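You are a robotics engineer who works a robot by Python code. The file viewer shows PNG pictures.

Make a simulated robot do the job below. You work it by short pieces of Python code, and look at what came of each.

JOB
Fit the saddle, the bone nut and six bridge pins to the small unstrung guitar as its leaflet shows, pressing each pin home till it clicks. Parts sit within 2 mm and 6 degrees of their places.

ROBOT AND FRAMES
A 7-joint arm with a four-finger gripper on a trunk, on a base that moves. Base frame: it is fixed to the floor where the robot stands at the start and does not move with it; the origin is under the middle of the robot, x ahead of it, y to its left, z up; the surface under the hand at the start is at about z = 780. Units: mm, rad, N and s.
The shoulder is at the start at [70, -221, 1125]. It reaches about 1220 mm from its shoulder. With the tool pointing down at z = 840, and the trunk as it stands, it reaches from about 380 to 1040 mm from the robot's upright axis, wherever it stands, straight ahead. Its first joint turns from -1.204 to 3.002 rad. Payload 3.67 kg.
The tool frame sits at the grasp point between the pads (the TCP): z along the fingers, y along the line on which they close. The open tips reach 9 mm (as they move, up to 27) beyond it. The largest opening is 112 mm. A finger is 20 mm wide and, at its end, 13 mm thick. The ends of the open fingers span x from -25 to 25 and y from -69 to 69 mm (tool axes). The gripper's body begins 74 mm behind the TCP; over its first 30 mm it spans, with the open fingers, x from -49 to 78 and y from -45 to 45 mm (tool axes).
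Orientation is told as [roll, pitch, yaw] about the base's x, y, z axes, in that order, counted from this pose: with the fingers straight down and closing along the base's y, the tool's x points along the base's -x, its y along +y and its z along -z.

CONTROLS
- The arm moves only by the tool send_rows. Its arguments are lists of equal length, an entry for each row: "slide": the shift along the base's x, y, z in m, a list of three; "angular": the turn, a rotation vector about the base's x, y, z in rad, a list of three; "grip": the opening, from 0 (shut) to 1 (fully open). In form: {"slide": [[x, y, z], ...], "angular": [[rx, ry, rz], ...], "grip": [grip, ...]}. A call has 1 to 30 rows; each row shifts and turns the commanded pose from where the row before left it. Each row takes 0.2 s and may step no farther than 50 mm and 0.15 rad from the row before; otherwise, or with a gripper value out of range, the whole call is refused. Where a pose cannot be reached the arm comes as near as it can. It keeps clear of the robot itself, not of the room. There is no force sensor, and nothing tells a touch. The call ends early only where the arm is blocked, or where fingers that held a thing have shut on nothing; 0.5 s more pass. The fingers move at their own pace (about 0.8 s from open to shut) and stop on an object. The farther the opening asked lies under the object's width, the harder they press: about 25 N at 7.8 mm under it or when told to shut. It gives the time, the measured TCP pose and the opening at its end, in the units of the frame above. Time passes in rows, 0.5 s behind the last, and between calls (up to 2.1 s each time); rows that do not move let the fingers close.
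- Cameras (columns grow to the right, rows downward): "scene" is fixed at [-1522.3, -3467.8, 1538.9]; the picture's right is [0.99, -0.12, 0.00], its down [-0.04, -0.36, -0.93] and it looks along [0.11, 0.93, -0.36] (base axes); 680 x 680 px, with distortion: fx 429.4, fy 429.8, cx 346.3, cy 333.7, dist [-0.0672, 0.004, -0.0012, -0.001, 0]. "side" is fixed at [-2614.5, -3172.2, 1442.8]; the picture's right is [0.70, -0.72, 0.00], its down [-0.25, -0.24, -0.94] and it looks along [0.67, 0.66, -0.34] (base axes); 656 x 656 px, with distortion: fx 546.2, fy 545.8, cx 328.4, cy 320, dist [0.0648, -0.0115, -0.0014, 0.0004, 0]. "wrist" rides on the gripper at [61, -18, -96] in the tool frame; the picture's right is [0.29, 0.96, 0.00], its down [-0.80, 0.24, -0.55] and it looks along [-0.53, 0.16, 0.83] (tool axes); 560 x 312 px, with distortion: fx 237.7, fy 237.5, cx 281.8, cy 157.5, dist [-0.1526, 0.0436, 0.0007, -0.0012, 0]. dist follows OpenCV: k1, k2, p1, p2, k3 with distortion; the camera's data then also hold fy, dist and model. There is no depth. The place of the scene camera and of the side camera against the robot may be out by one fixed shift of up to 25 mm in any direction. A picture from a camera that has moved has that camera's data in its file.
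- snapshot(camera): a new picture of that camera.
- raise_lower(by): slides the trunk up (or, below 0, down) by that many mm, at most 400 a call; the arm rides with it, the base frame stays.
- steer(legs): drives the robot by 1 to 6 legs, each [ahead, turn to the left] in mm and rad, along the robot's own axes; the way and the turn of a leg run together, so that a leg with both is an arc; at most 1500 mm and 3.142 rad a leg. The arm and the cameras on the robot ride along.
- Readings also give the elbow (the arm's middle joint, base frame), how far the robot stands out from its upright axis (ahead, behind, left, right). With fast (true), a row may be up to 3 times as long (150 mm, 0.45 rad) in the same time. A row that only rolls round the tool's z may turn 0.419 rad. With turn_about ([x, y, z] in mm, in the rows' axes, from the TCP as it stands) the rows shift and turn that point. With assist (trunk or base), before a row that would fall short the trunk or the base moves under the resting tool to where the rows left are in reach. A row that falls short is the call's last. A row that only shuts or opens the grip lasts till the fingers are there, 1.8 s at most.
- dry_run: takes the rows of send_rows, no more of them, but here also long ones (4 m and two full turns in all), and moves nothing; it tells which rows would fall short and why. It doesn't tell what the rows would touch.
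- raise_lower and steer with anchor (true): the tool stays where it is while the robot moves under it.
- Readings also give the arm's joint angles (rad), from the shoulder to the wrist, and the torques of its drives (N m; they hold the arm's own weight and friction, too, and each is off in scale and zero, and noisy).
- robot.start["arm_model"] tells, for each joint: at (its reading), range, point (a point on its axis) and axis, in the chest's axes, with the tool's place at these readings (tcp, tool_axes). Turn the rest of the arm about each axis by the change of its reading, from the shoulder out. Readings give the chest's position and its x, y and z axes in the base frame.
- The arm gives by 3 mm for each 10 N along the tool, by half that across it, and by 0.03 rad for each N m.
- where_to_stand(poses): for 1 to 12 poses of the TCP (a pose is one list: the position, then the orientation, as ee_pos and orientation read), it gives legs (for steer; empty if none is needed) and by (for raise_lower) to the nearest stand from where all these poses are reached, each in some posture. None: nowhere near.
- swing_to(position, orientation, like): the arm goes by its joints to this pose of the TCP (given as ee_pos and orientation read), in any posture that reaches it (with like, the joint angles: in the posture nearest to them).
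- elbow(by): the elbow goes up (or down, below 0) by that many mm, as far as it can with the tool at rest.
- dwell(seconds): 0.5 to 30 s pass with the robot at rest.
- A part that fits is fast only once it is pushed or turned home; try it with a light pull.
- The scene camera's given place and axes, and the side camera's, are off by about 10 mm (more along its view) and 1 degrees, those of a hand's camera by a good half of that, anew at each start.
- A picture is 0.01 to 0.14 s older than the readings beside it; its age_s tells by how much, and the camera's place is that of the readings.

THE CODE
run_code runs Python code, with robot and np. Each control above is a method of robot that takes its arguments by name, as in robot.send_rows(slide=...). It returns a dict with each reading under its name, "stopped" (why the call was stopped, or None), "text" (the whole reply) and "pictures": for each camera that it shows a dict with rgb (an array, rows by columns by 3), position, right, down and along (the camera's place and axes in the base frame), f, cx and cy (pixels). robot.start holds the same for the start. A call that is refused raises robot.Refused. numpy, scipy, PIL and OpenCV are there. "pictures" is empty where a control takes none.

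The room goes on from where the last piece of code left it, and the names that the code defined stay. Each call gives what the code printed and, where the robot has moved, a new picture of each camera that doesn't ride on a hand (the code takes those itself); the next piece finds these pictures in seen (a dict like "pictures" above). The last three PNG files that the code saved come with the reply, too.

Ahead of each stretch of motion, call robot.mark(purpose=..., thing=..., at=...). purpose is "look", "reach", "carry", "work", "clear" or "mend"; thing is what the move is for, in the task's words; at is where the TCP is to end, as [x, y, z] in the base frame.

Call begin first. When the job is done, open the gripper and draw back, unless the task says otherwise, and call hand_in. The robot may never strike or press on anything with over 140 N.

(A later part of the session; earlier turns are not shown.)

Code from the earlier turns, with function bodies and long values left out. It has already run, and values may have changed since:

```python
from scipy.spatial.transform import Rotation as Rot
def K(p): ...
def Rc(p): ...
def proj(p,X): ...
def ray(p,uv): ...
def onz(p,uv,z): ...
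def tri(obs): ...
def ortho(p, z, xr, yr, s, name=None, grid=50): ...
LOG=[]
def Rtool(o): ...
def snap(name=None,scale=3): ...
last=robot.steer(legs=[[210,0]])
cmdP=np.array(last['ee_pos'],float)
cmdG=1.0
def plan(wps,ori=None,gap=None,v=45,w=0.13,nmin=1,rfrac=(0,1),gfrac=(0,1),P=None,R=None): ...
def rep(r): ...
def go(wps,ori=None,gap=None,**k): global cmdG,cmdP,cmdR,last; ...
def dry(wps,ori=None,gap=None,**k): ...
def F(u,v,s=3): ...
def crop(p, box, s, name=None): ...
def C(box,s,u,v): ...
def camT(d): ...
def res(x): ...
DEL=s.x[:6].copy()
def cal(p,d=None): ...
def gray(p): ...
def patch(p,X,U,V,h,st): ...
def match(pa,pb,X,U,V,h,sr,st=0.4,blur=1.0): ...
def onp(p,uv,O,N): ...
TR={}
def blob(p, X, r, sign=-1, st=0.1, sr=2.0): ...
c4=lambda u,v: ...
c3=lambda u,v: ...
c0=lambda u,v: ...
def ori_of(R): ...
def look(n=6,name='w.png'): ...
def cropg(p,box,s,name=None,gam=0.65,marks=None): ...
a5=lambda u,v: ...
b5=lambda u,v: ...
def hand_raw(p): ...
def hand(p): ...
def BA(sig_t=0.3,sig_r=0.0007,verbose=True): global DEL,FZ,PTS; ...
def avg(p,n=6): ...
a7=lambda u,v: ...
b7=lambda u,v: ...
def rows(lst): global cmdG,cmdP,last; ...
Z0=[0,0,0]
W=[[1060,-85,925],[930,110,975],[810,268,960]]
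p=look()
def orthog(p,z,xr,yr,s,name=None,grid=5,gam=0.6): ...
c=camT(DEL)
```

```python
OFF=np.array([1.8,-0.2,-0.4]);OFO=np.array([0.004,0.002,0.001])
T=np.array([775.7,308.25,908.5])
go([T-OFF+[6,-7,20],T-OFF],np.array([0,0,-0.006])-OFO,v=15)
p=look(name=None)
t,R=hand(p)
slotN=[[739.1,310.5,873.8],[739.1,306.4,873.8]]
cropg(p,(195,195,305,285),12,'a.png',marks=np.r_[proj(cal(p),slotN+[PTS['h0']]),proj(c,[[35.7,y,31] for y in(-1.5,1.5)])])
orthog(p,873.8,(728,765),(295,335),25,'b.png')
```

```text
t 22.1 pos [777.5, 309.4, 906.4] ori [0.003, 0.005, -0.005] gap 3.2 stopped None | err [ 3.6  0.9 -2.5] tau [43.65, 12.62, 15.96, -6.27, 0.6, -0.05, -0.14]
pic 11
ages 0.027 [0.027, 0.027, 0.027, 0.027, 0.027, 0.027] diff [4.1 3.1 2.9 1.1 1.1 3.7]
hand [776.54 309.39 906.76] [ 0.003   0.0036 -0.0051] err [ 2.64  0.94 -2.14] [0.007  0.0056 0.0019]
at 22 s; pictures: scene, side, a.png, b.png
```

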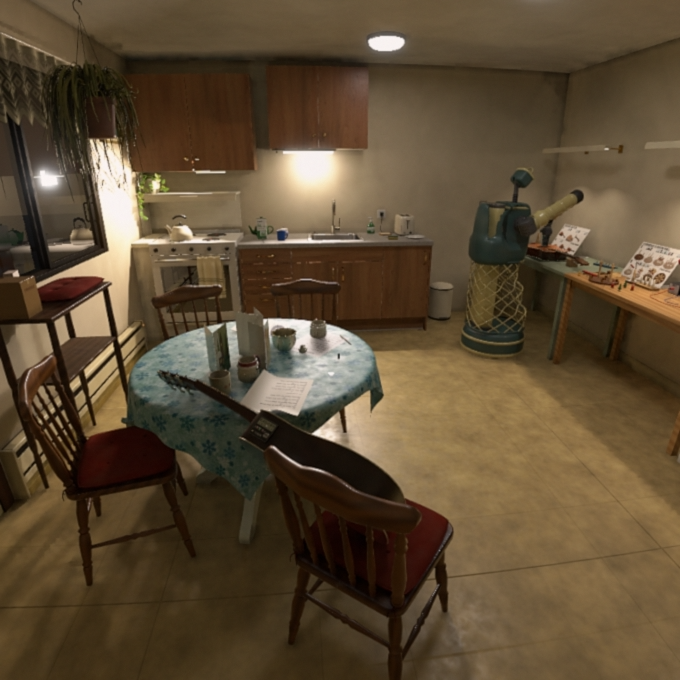

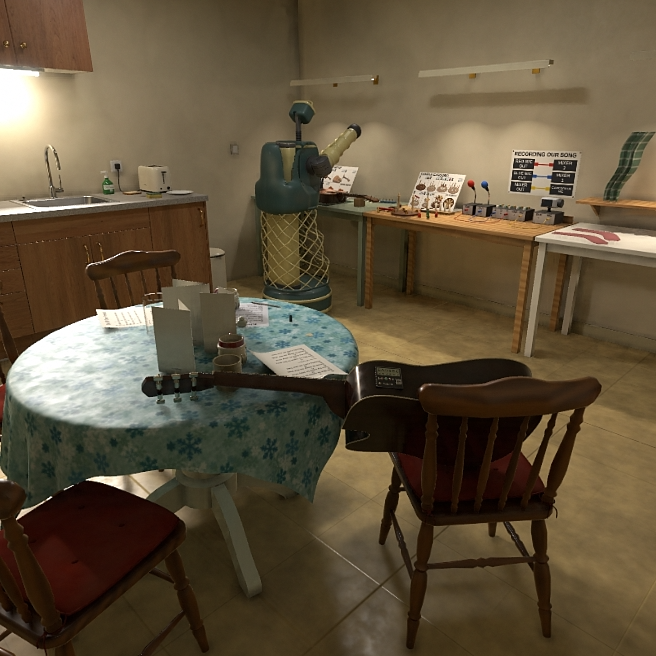

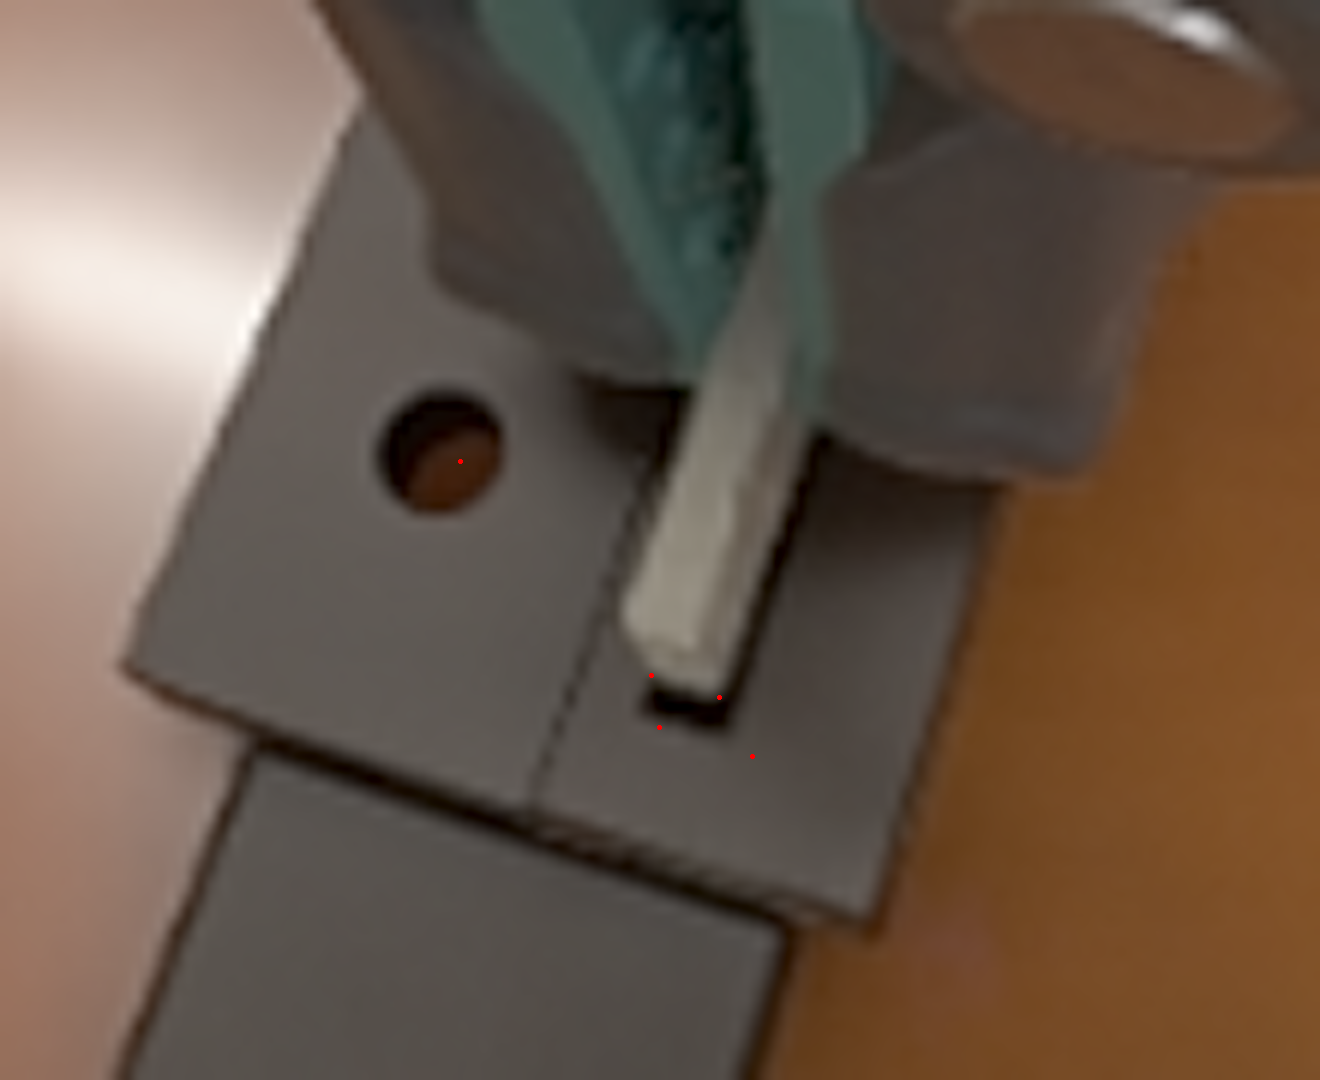

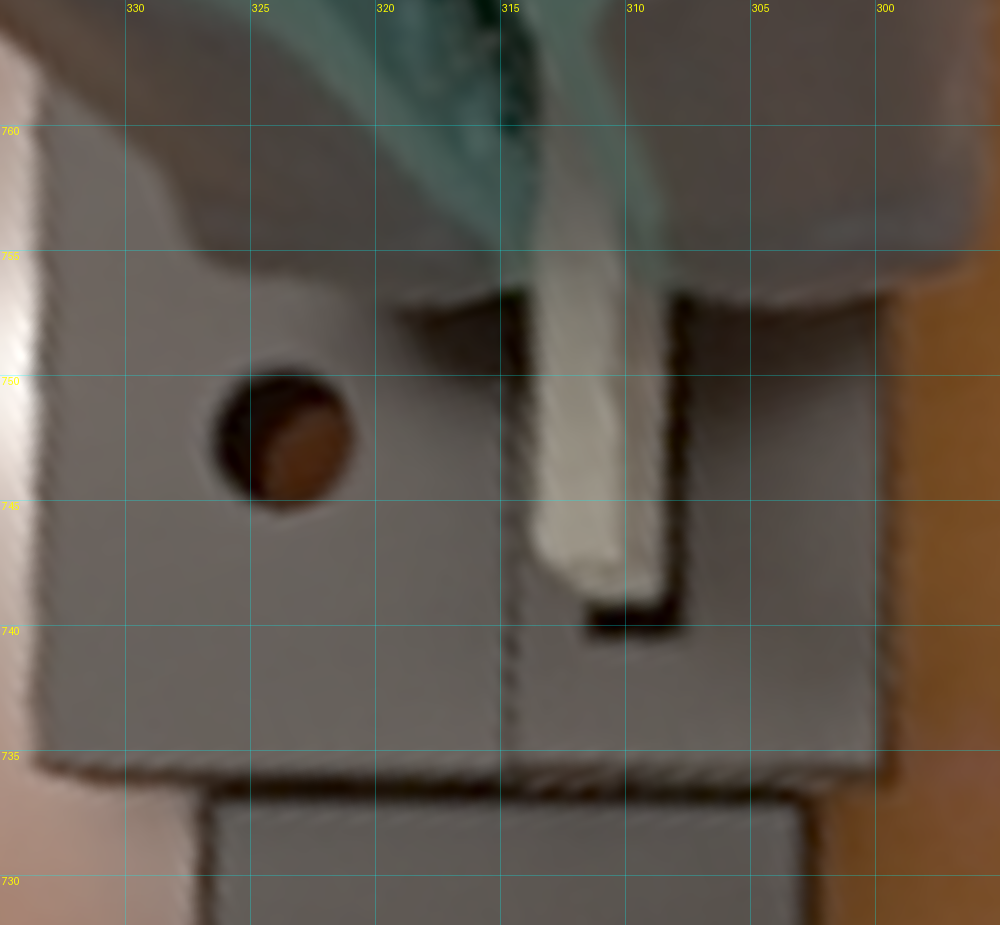

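```python
robot.mark(purpose="carry",thing="saddle",at=[776,309,901])
rows([([-0.5,0,-0.3],None),([0,0,-1],None),([0,0,-1.5],None),([0,0,-1.7],None),([0,0,-1.5],None)])
p=look(name=None)
cropg(p,(195,195,305,285),12,'a.png',marks=proj(c,[[35.7,y,z] for y in(-1.5,1.5) for z in (21.2,31)]))
orthog(p,873.8,(728,765),(295,335),25,'b.png')
```

```text
t 23.3 pos [776.7, 307.8, 906.4] ori [0.006, 0.003, -0.007] gap 3.2 stopped None | err [ 3.3 -0.6  3.5] tau [37.48, 9.25, 11.76, -3.9, 0.55, 0.17, -0.06]
pic 12
ages 0.048 [0.048, 0.048, 0.048, 0.048, 0.048, 0.048] diff [5.4 1.2 5.2 1.5 1.4 3. ]
hand [776.52 308.58 906.07] [ 0.0051  0.0034 -0.0064] err [3.12 0.13 3.17] [0.0091 0.0054 0.0006]
at 23 s; pictures: scene, side, a.png, b.png
```

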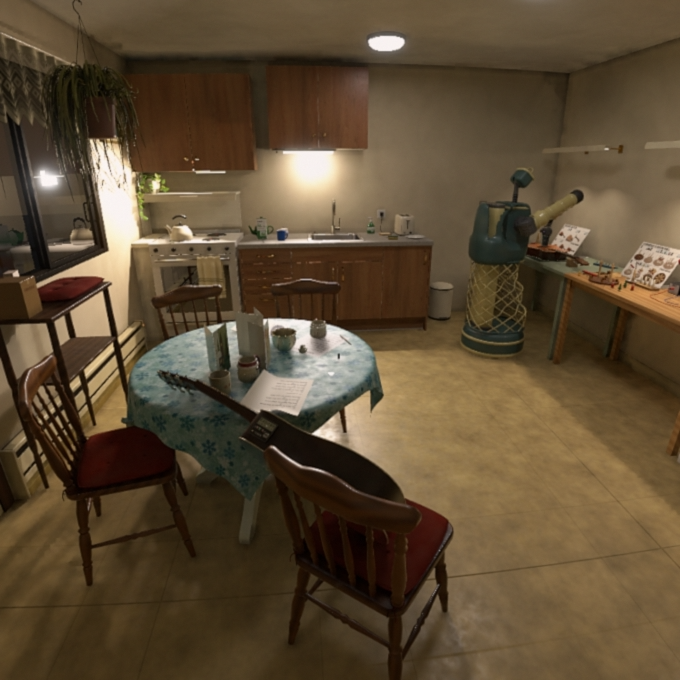

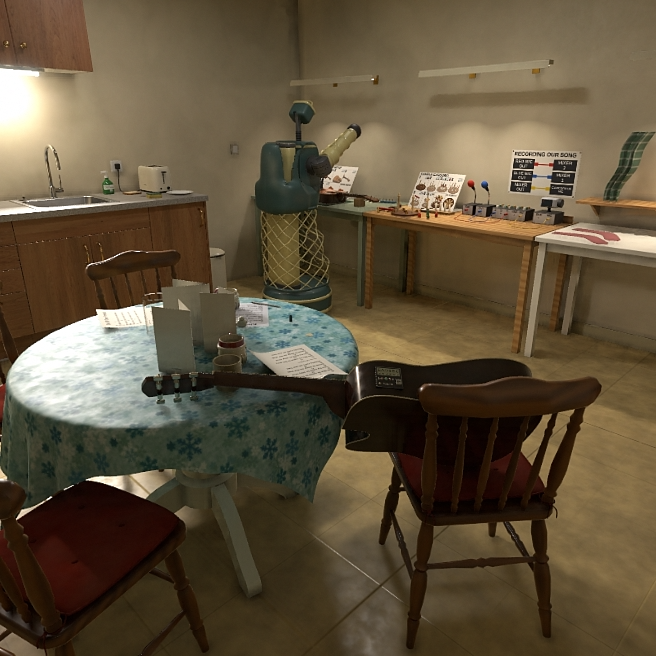

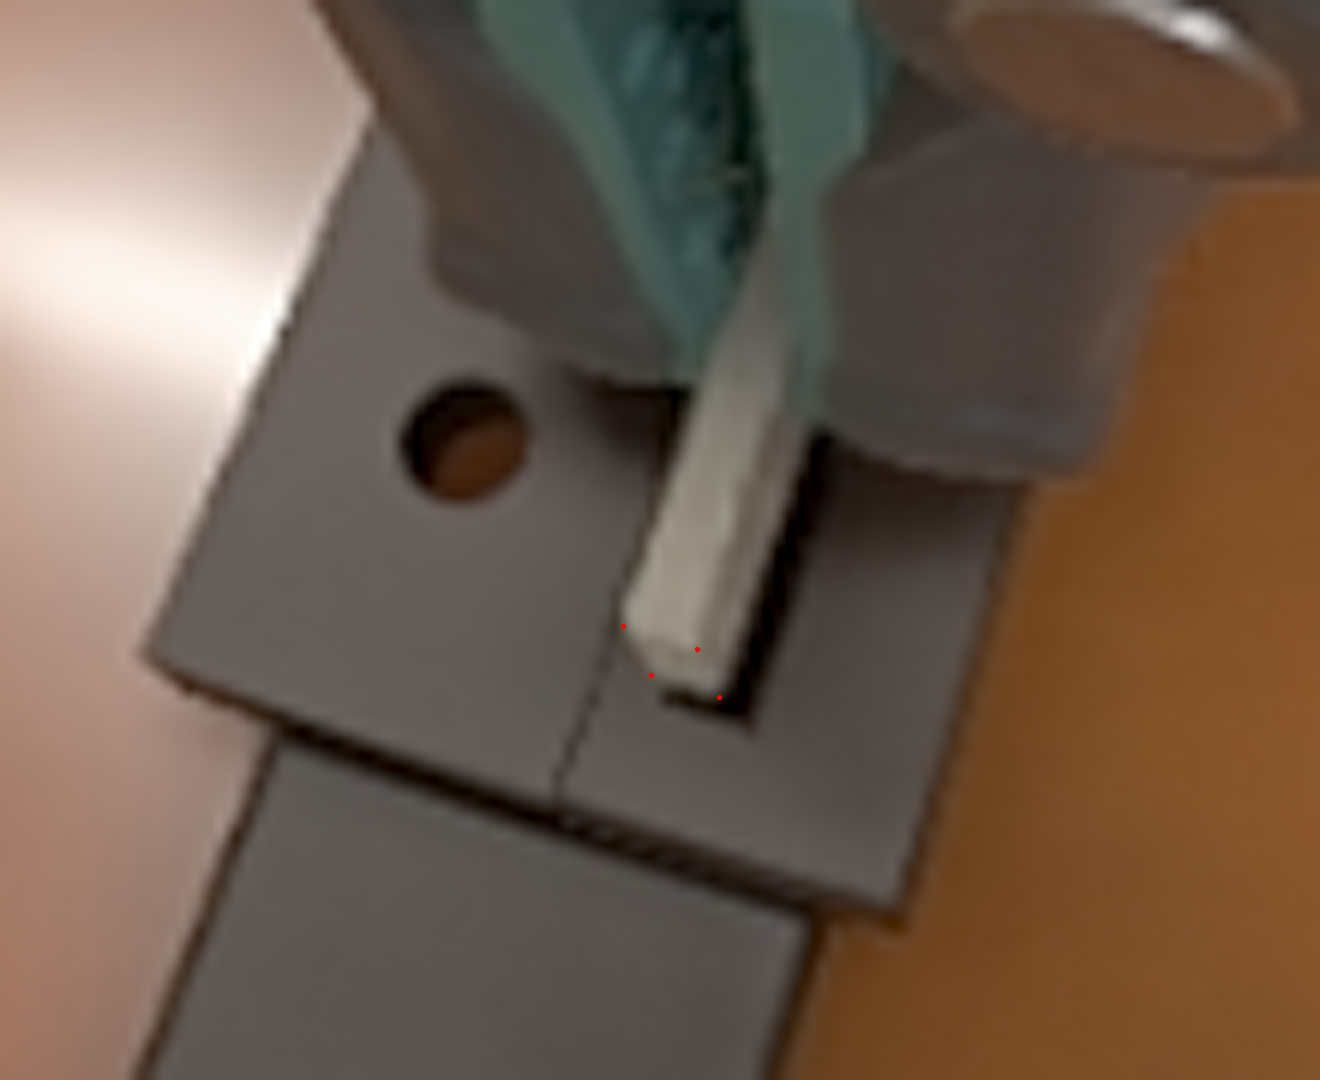

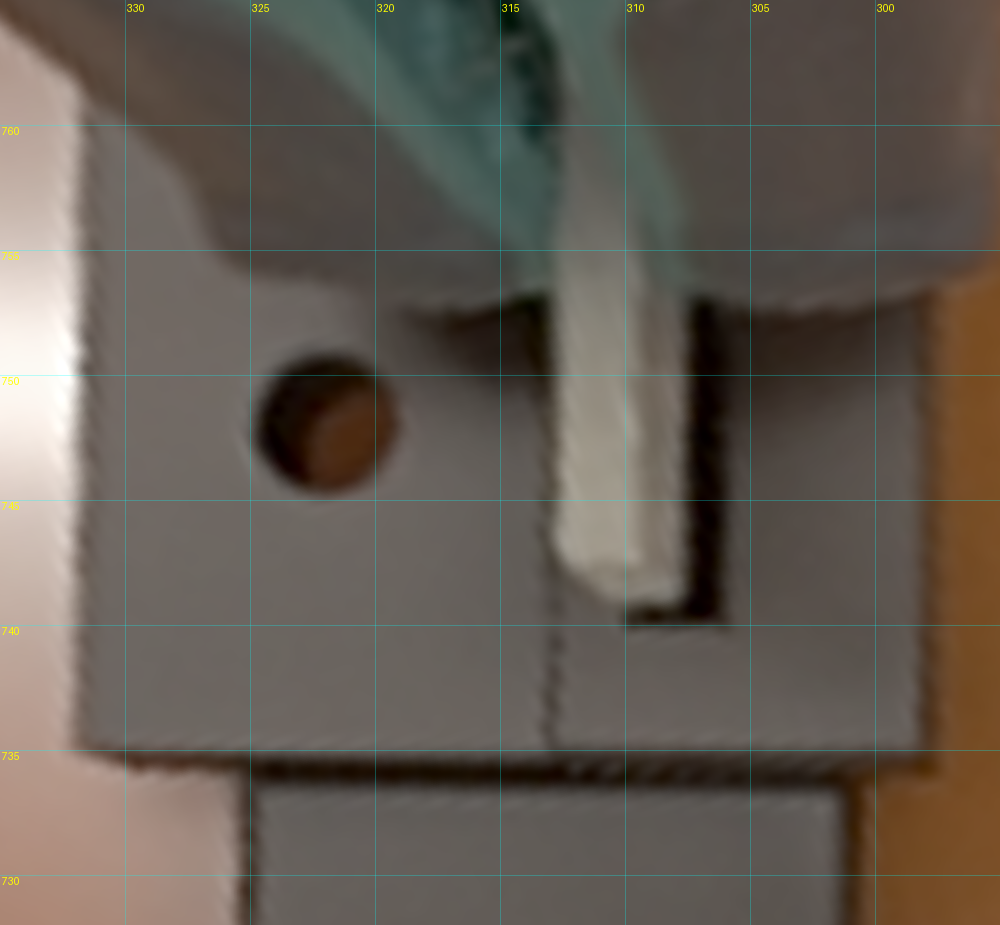

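```python
rows([([0,0,2.5],None),([0,-0.5,1.0],None),([0,-0.5,0],None)])
p=look(name=None)
cropg(p,(195,195,305,285),12,'a.png',marks=proj(c,[[35.7,y,z] for y in(-1.5,1.5) for z in (21.2,31)]))
orthog(p,873.8,(728,765),(295,335),25,'b.png')
for q in LOG[10:]:print(q['q'],q['tau'])
```

```text
t 24.4 pos [776.6, 309.2, 906.0] ori [0.004, 0.003, -0.006] gap 3.2 stopped None | err [ 3.2  1.8 -0.4] tau [43.6, 11.67, 16.21, -6.78, 0.53, -0.04, -0.02]
pic 13
ages 0.034 [0.034, 0.034, 0.034, 0.034, 0.034, 0.034] diff [2.3 1.5 2.5 1.1 2.3 5.2]
hand [776.06 308.63 905.19] [ 0.0036  0.003  -0.006 ] err [ 2.66  1.18 -1.21] [0.0076 0.005  0.001 ]
[ 2.1   -0.035  1.126  1.676 -1.028 -1.114  1.478] [44.21  9.67 16.69 -6.97  0.46 -0.06  0.05]
[ 2.065 -0.136  1.101  1.67  -1.058 -1.045  1.555] [43.65 12.62 15.96 -6.27  0.6  -0.05 -0.14]
[ 2.065 -0.136  1.1    1.67  -1.058 -1.042  1.555] [37.48  9.25 11.76 -3.9   0.55  0.17 -0.06]
[ 2.066 -0.136  1.098  1.672 -1.056 -1.04   1.555] [43.6  11.67 16.21 -6.78  0.53 -0.04 -0.02]
at 24 s; pictures: scene, side, a.png, b.png
```

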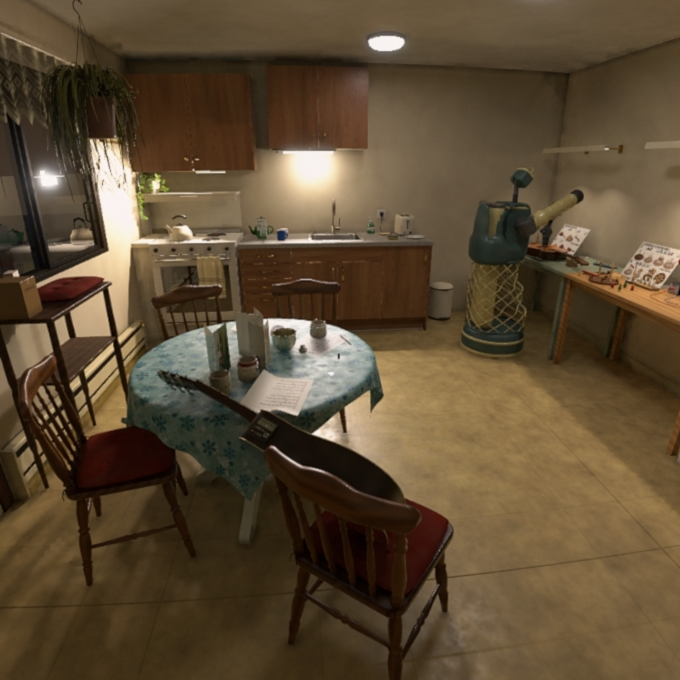

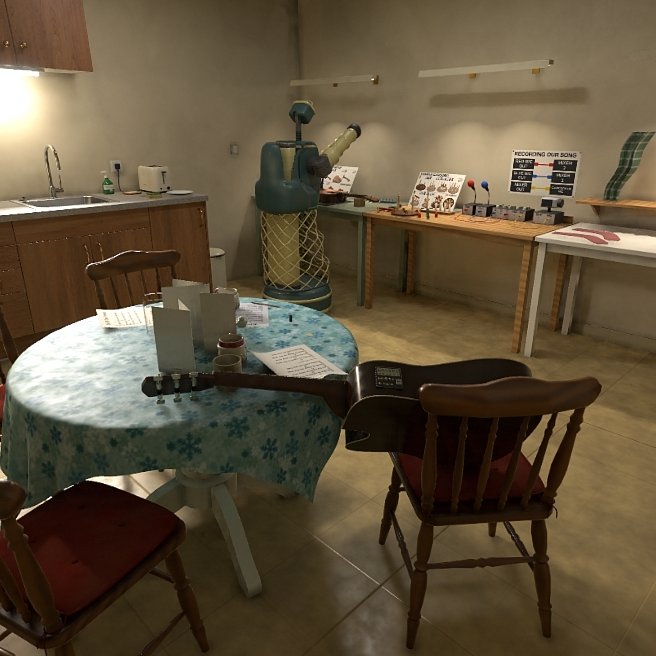

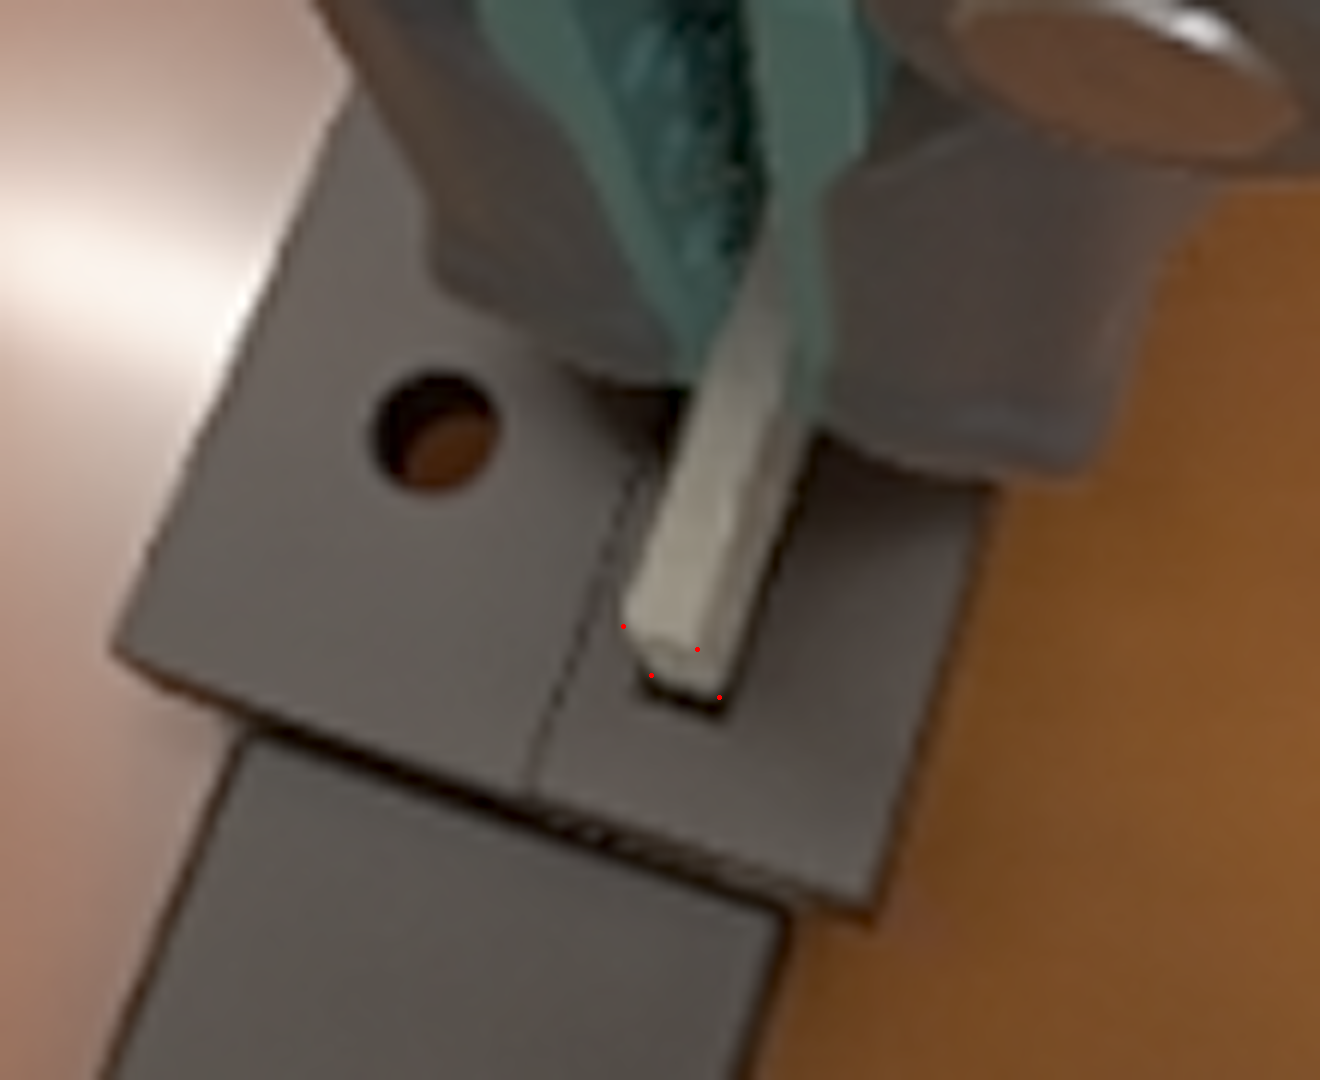

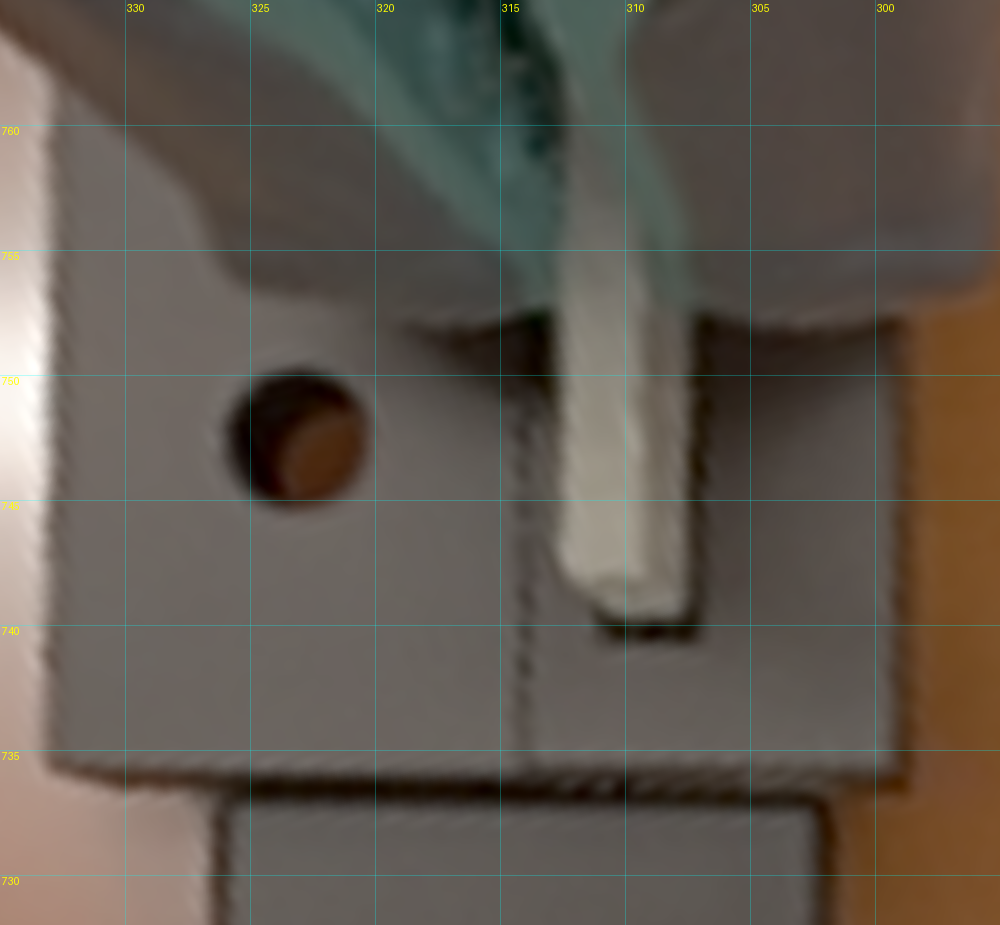

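```python
rows([([0,0,-0.8],None),([0,0,-1.2],None),([0,0,-1.5],None),([0,0,-1.5],None)])
p=look(name=None)
cropg(p,(195,195,305,285),12,'a.png',marks=proj(c,[[35.7,y,z] for y in(-1.5,1.5) for z in (21.2,31)]))
```

```text
t 25.3 pos [775.9, 309.2, 902.8] ori [0.004, 0.003, -0.006] gap 3.2 stopped None | err [2.5 1.8 1.4] tau [41.72, 12.63, 13.58, -4.38, 0.54, -0.62, -0.01]
pic 14
ages 0.021 [0.021, 0.021, 0.021, 0.021, 0.021, 0.021] diff [3.6 1.1 2.  2.5 2.6 1.1]
hand [776.02 308.36 902.26] [ 0.0043  0.0028 -0.0056] err [2.62 0.91 0.86] [0.0083 0.0048 0.0014]
at 25 s; pictures: scene, side, a.png
```

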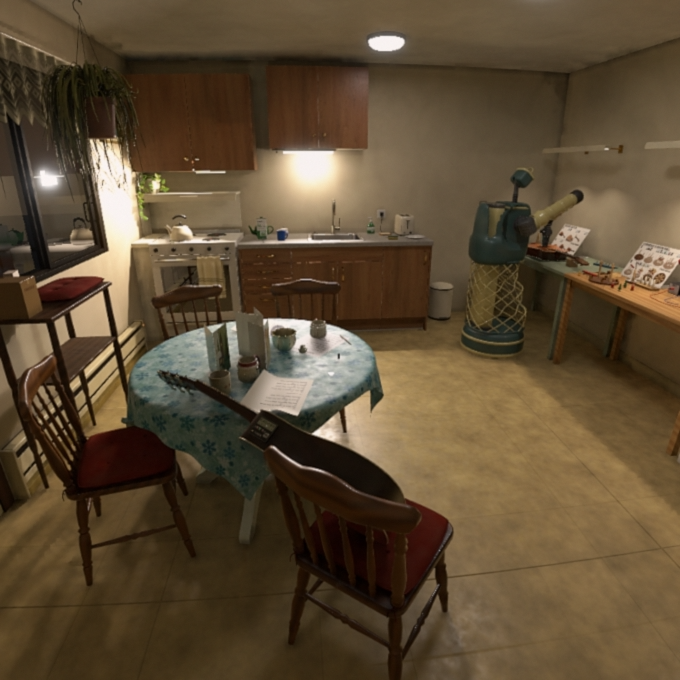

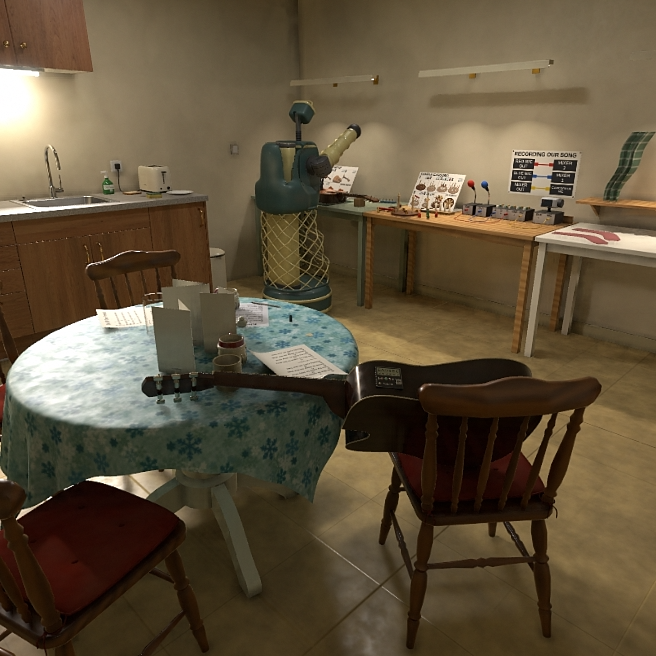

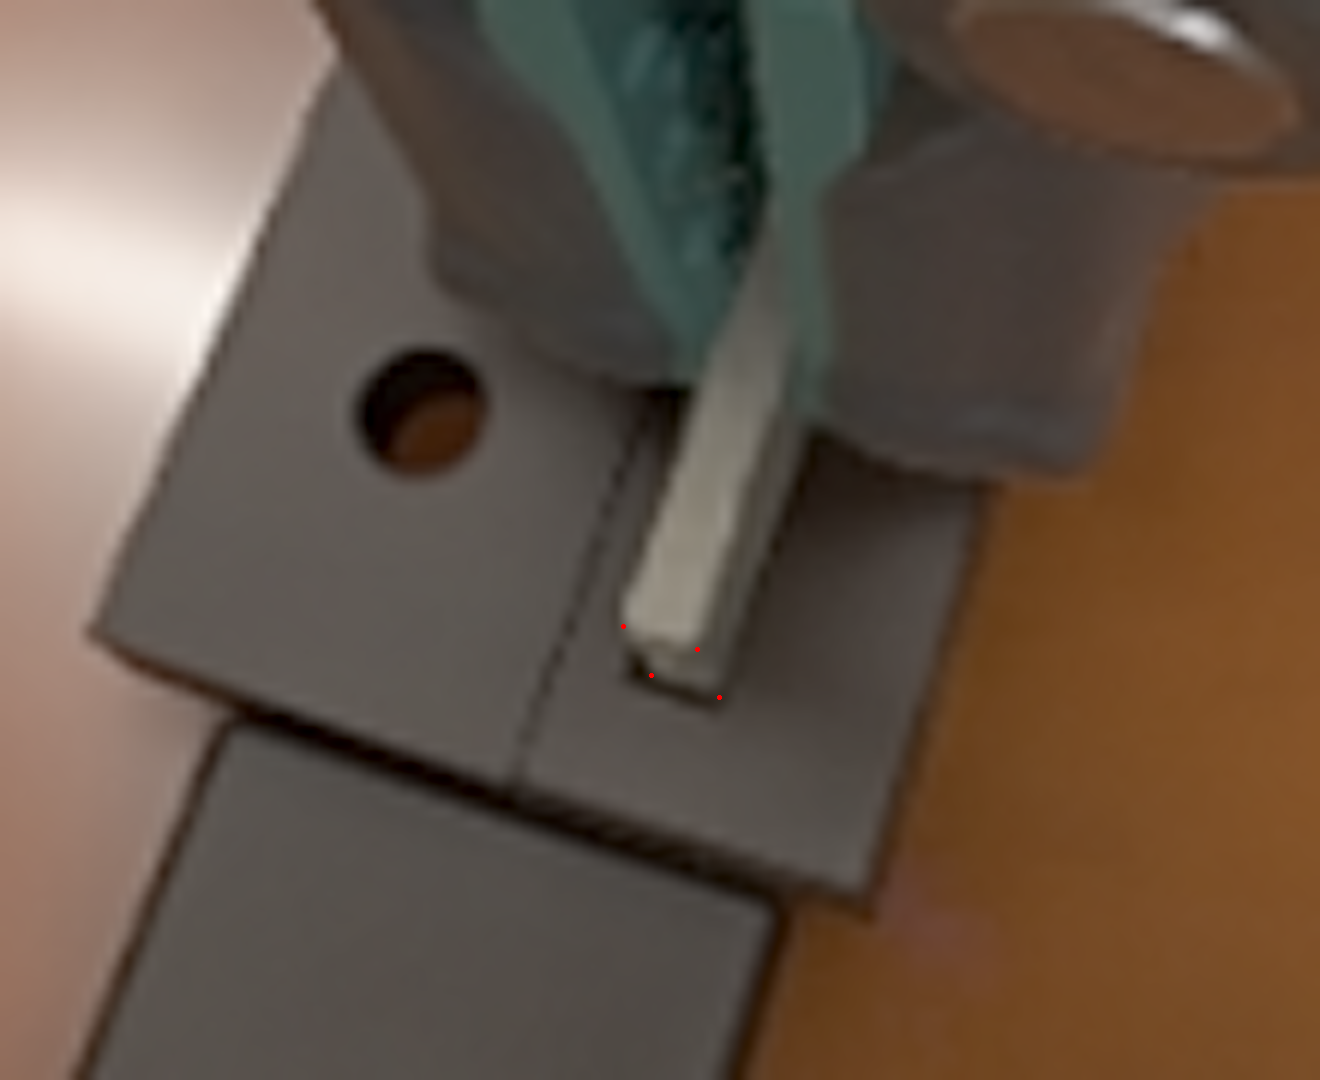

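```python
AM=robot.start['arm_model']
def fk(q):
    R=np.eye(3);t=np.zeros(3);ax=[];pt=[]
    for a,o,q0,qi in zip(AM['axis'],AM['point'],AM['at'],q):
        a=np.array(a)/np.linalg.norm(a);o=np.array(o)
        ax.append(R@a);pt.append(R@o+t)
        Ri=Rot.from_rotvec(a*(qi-q0)).as_matrix(); t=R@(o-Ri@o)+t; R=R@Ri
    x=R@AM['tcp']+t
    return x,R,np.array([np.cross(a,x-o)/1000 for a,o in zip(ax,pt)])
def force(p,ref):
    J=fk(p['q'])[2]; W=np.array([1,1,1,1.5,3,3,3])
    return np.linalg.lstsq(J*W[:,None],-(p['tau']-ref['tau'])*W,rcond=None)[0]
for q in LOG[10:]:print(q['id'],np.round(force(q,LOG[11]),1),np.round(fk(q['q'])[0],1))
robot.mark(purpose="work",thing="saddle",at=[776,308.5,901])
rows([([0,0,-1.5],None),([0,0,-1.5],None),([0,0,-1.5],None)])
p=look(name=None);print(force(p,LOG[11]),np.round(fk(p['q'])[0],1))
cropg(p,(195,195,305,285),12,'a.png',marks=proj(c,[[35.7,y,z] for y in(-1.5,1.5) for z in (21.2,31)]))
```

```text
10 [ 0.  -2.   0.1] [ 603.9  264.2 -166.6]
11 [0. 0. 0.] [ 569.1  305.6 -218.3]
12 [-0.2 -1.2 12.2] [ 569.4  305.8 -218.7]
13 [-0.3 -0.9  0.3] [ 568.8  305.  -219.4]
14 [0.5 2.8 3.7] [ 569.4  305.1 -222.3]
t 26.1 pos [775.9, 308.9, 902.7] ori [0.005, 0.003, -0.007] gap 3.2 stopped None | err [2.5 1.4 5.8] tau [36.72, 8.05, 11.76, -2.81, 0.94, 0.14, -0.12]
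pic 15
ages 0.023 [0.023, 0.023, 0.023, 0.023, 0.023, 0.023] diff [4.4 4.7 3.6 3.7 3.7 2.8]
hand [776.01 308.07 902.18] [ 0.0045  0.0025 -0.0064] err [2.61 0.62 5.28] [0.0085 0.0045 0.0006]
[ 1.69392852 -1.11542131 13.12616205] [ 568.8  304.6 -223.9]
at 26 s; pictures: scene, side, a.png
```

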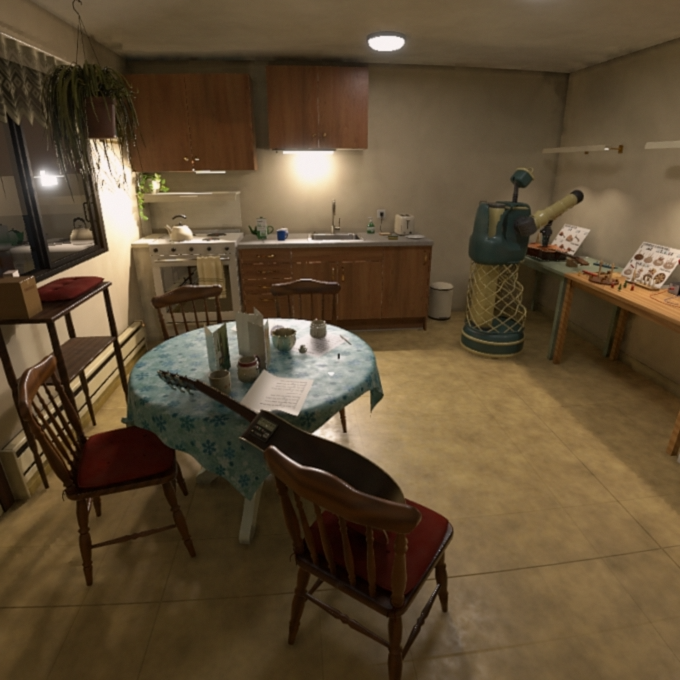

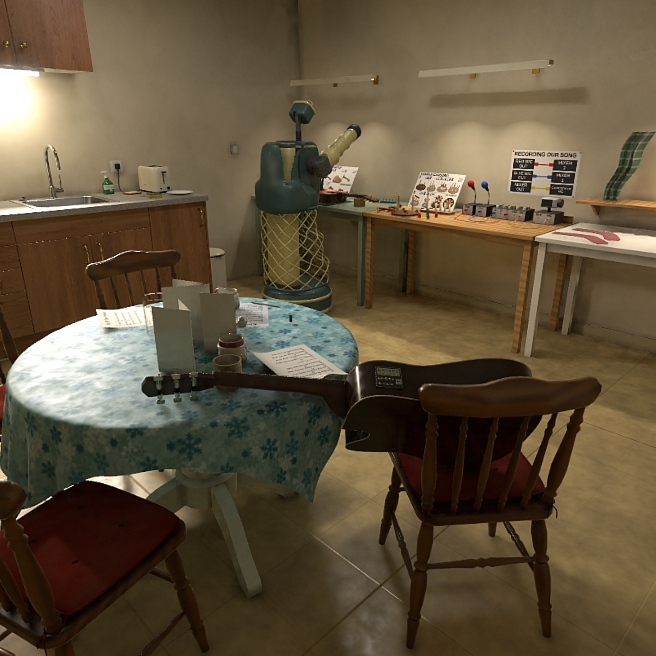

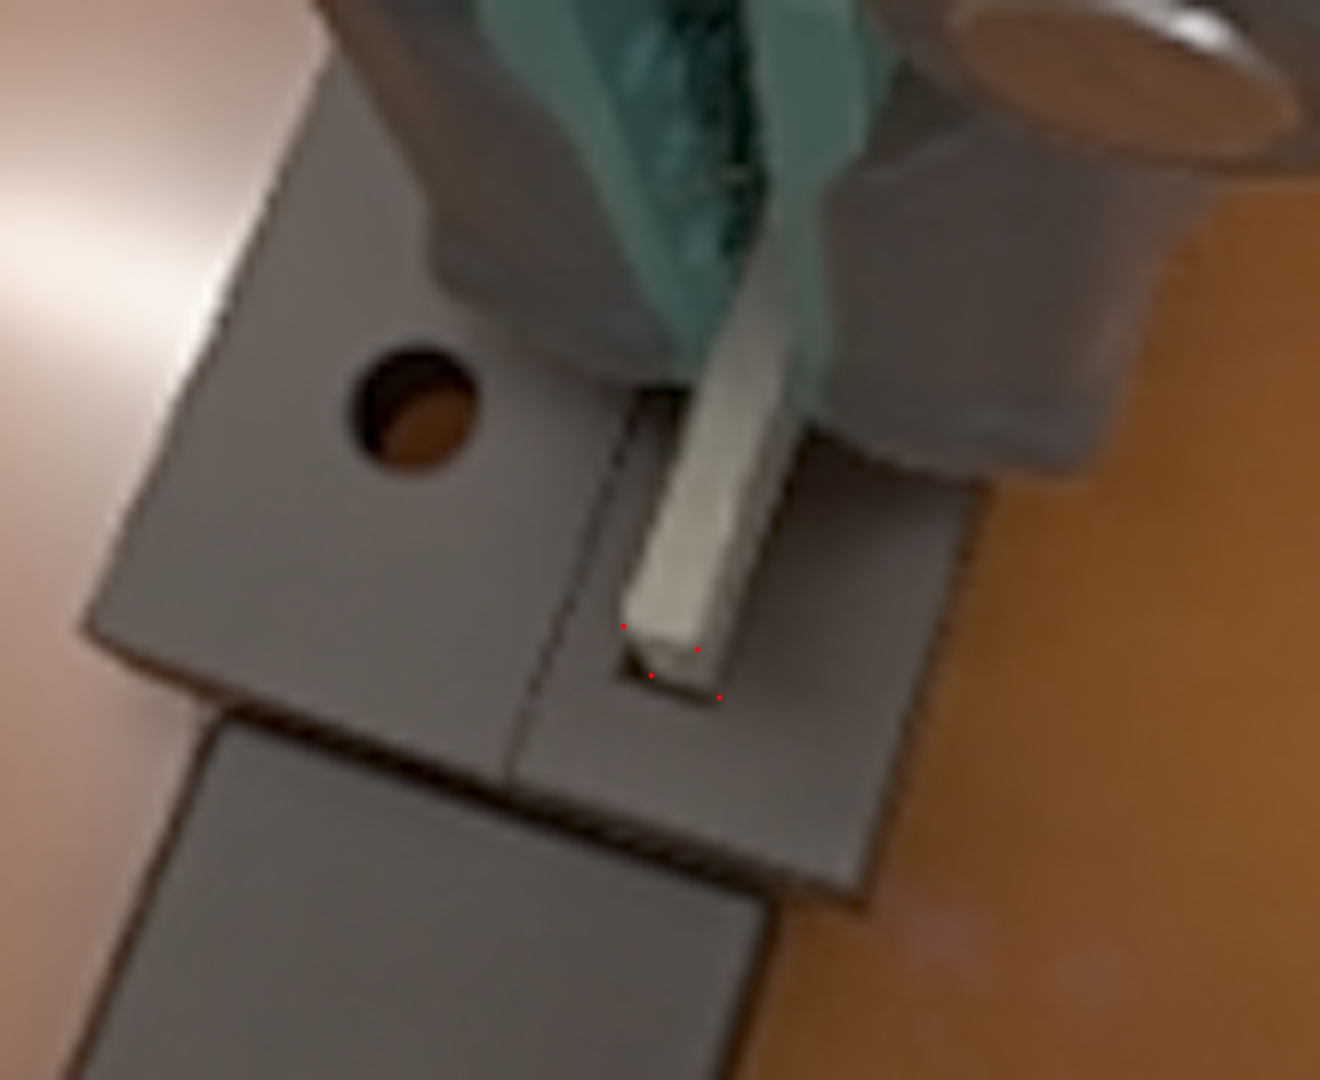

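```python
rows([([0,0,-1.5],None),([0,0,-1.5],None)])
p=look(name=None);print(force(p,LOG[11]),np.round(fk(p['q'])[0],1))
cropg(p,(195,195,305,285),12,'a.png',marks=proj(c,[[35.7,y,z] for y in(-1.5,1.5) for z in (21.2,31)]))
rows([([0,0,4],None),([0,0,4],None),([0,0,2.5],None),([0,0,1.5],None)])
p=look(name=None);print(force(p,LOG[11]),np.round(fk(p['q'])[0],1))
cropg(p,(195,195,305,285),12,'b.png',marks=proj(c,[[35.7,y,z] for y in(-1.5,1.5) for z in (21.2,31)]))
```

```text
t 26.6 pos [775.8, 308.9, 902.7] ori [0.005, 0.003, -0.007] gap 3.2 stopped None | err [2.4 1.4 8.8] tau [32.88, 6.02, 8.44, -0.61, 0.78, 0.27, 0.06]
pic 16
ages 0.025 [0.025, 0.025, 0.025, 0.025, 0.025, 0.025] diff [5.2 2.4 2.5 4.8 2.5 2.7]
hand [775.98 308.08 902.14] [ 0.0046  0.0023 -0.0064] err [2.58 0.63 8.24] [0.0086 0.0043 0.0006]
[ 1.69707056 -1.23103476 21.53137179] [ 569.9  305.  -223.5]
t 27.8 pos [774.3, 308.7, 905.0] ori [0.001, 0.004, -0.005] gap 3.2 stopped None | err [ 0.9  1.2 -0.9] tau [44.19, 12.44, 15.05, -5.49, 0.48, -0.14, -0.11]
pic 17
ages 0.029 [0.029, 0.029, 0.029, 0.029, 0.029, 0.029] diff [1.5 2.4 1.4 3.6 1.9 1.5]
hand [774.72 308.53 904.83] [ 0.0026  0.0039 -0.0054] err [ 1.32  1.08 -1.07] [0.0066 0.0059 0.0016]
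[0.23702416 0.94433454 0.4651908 ] [ 567.5  305.1 -219.5]
at 28 s; pictures: scene, side, a.png, b.png
```

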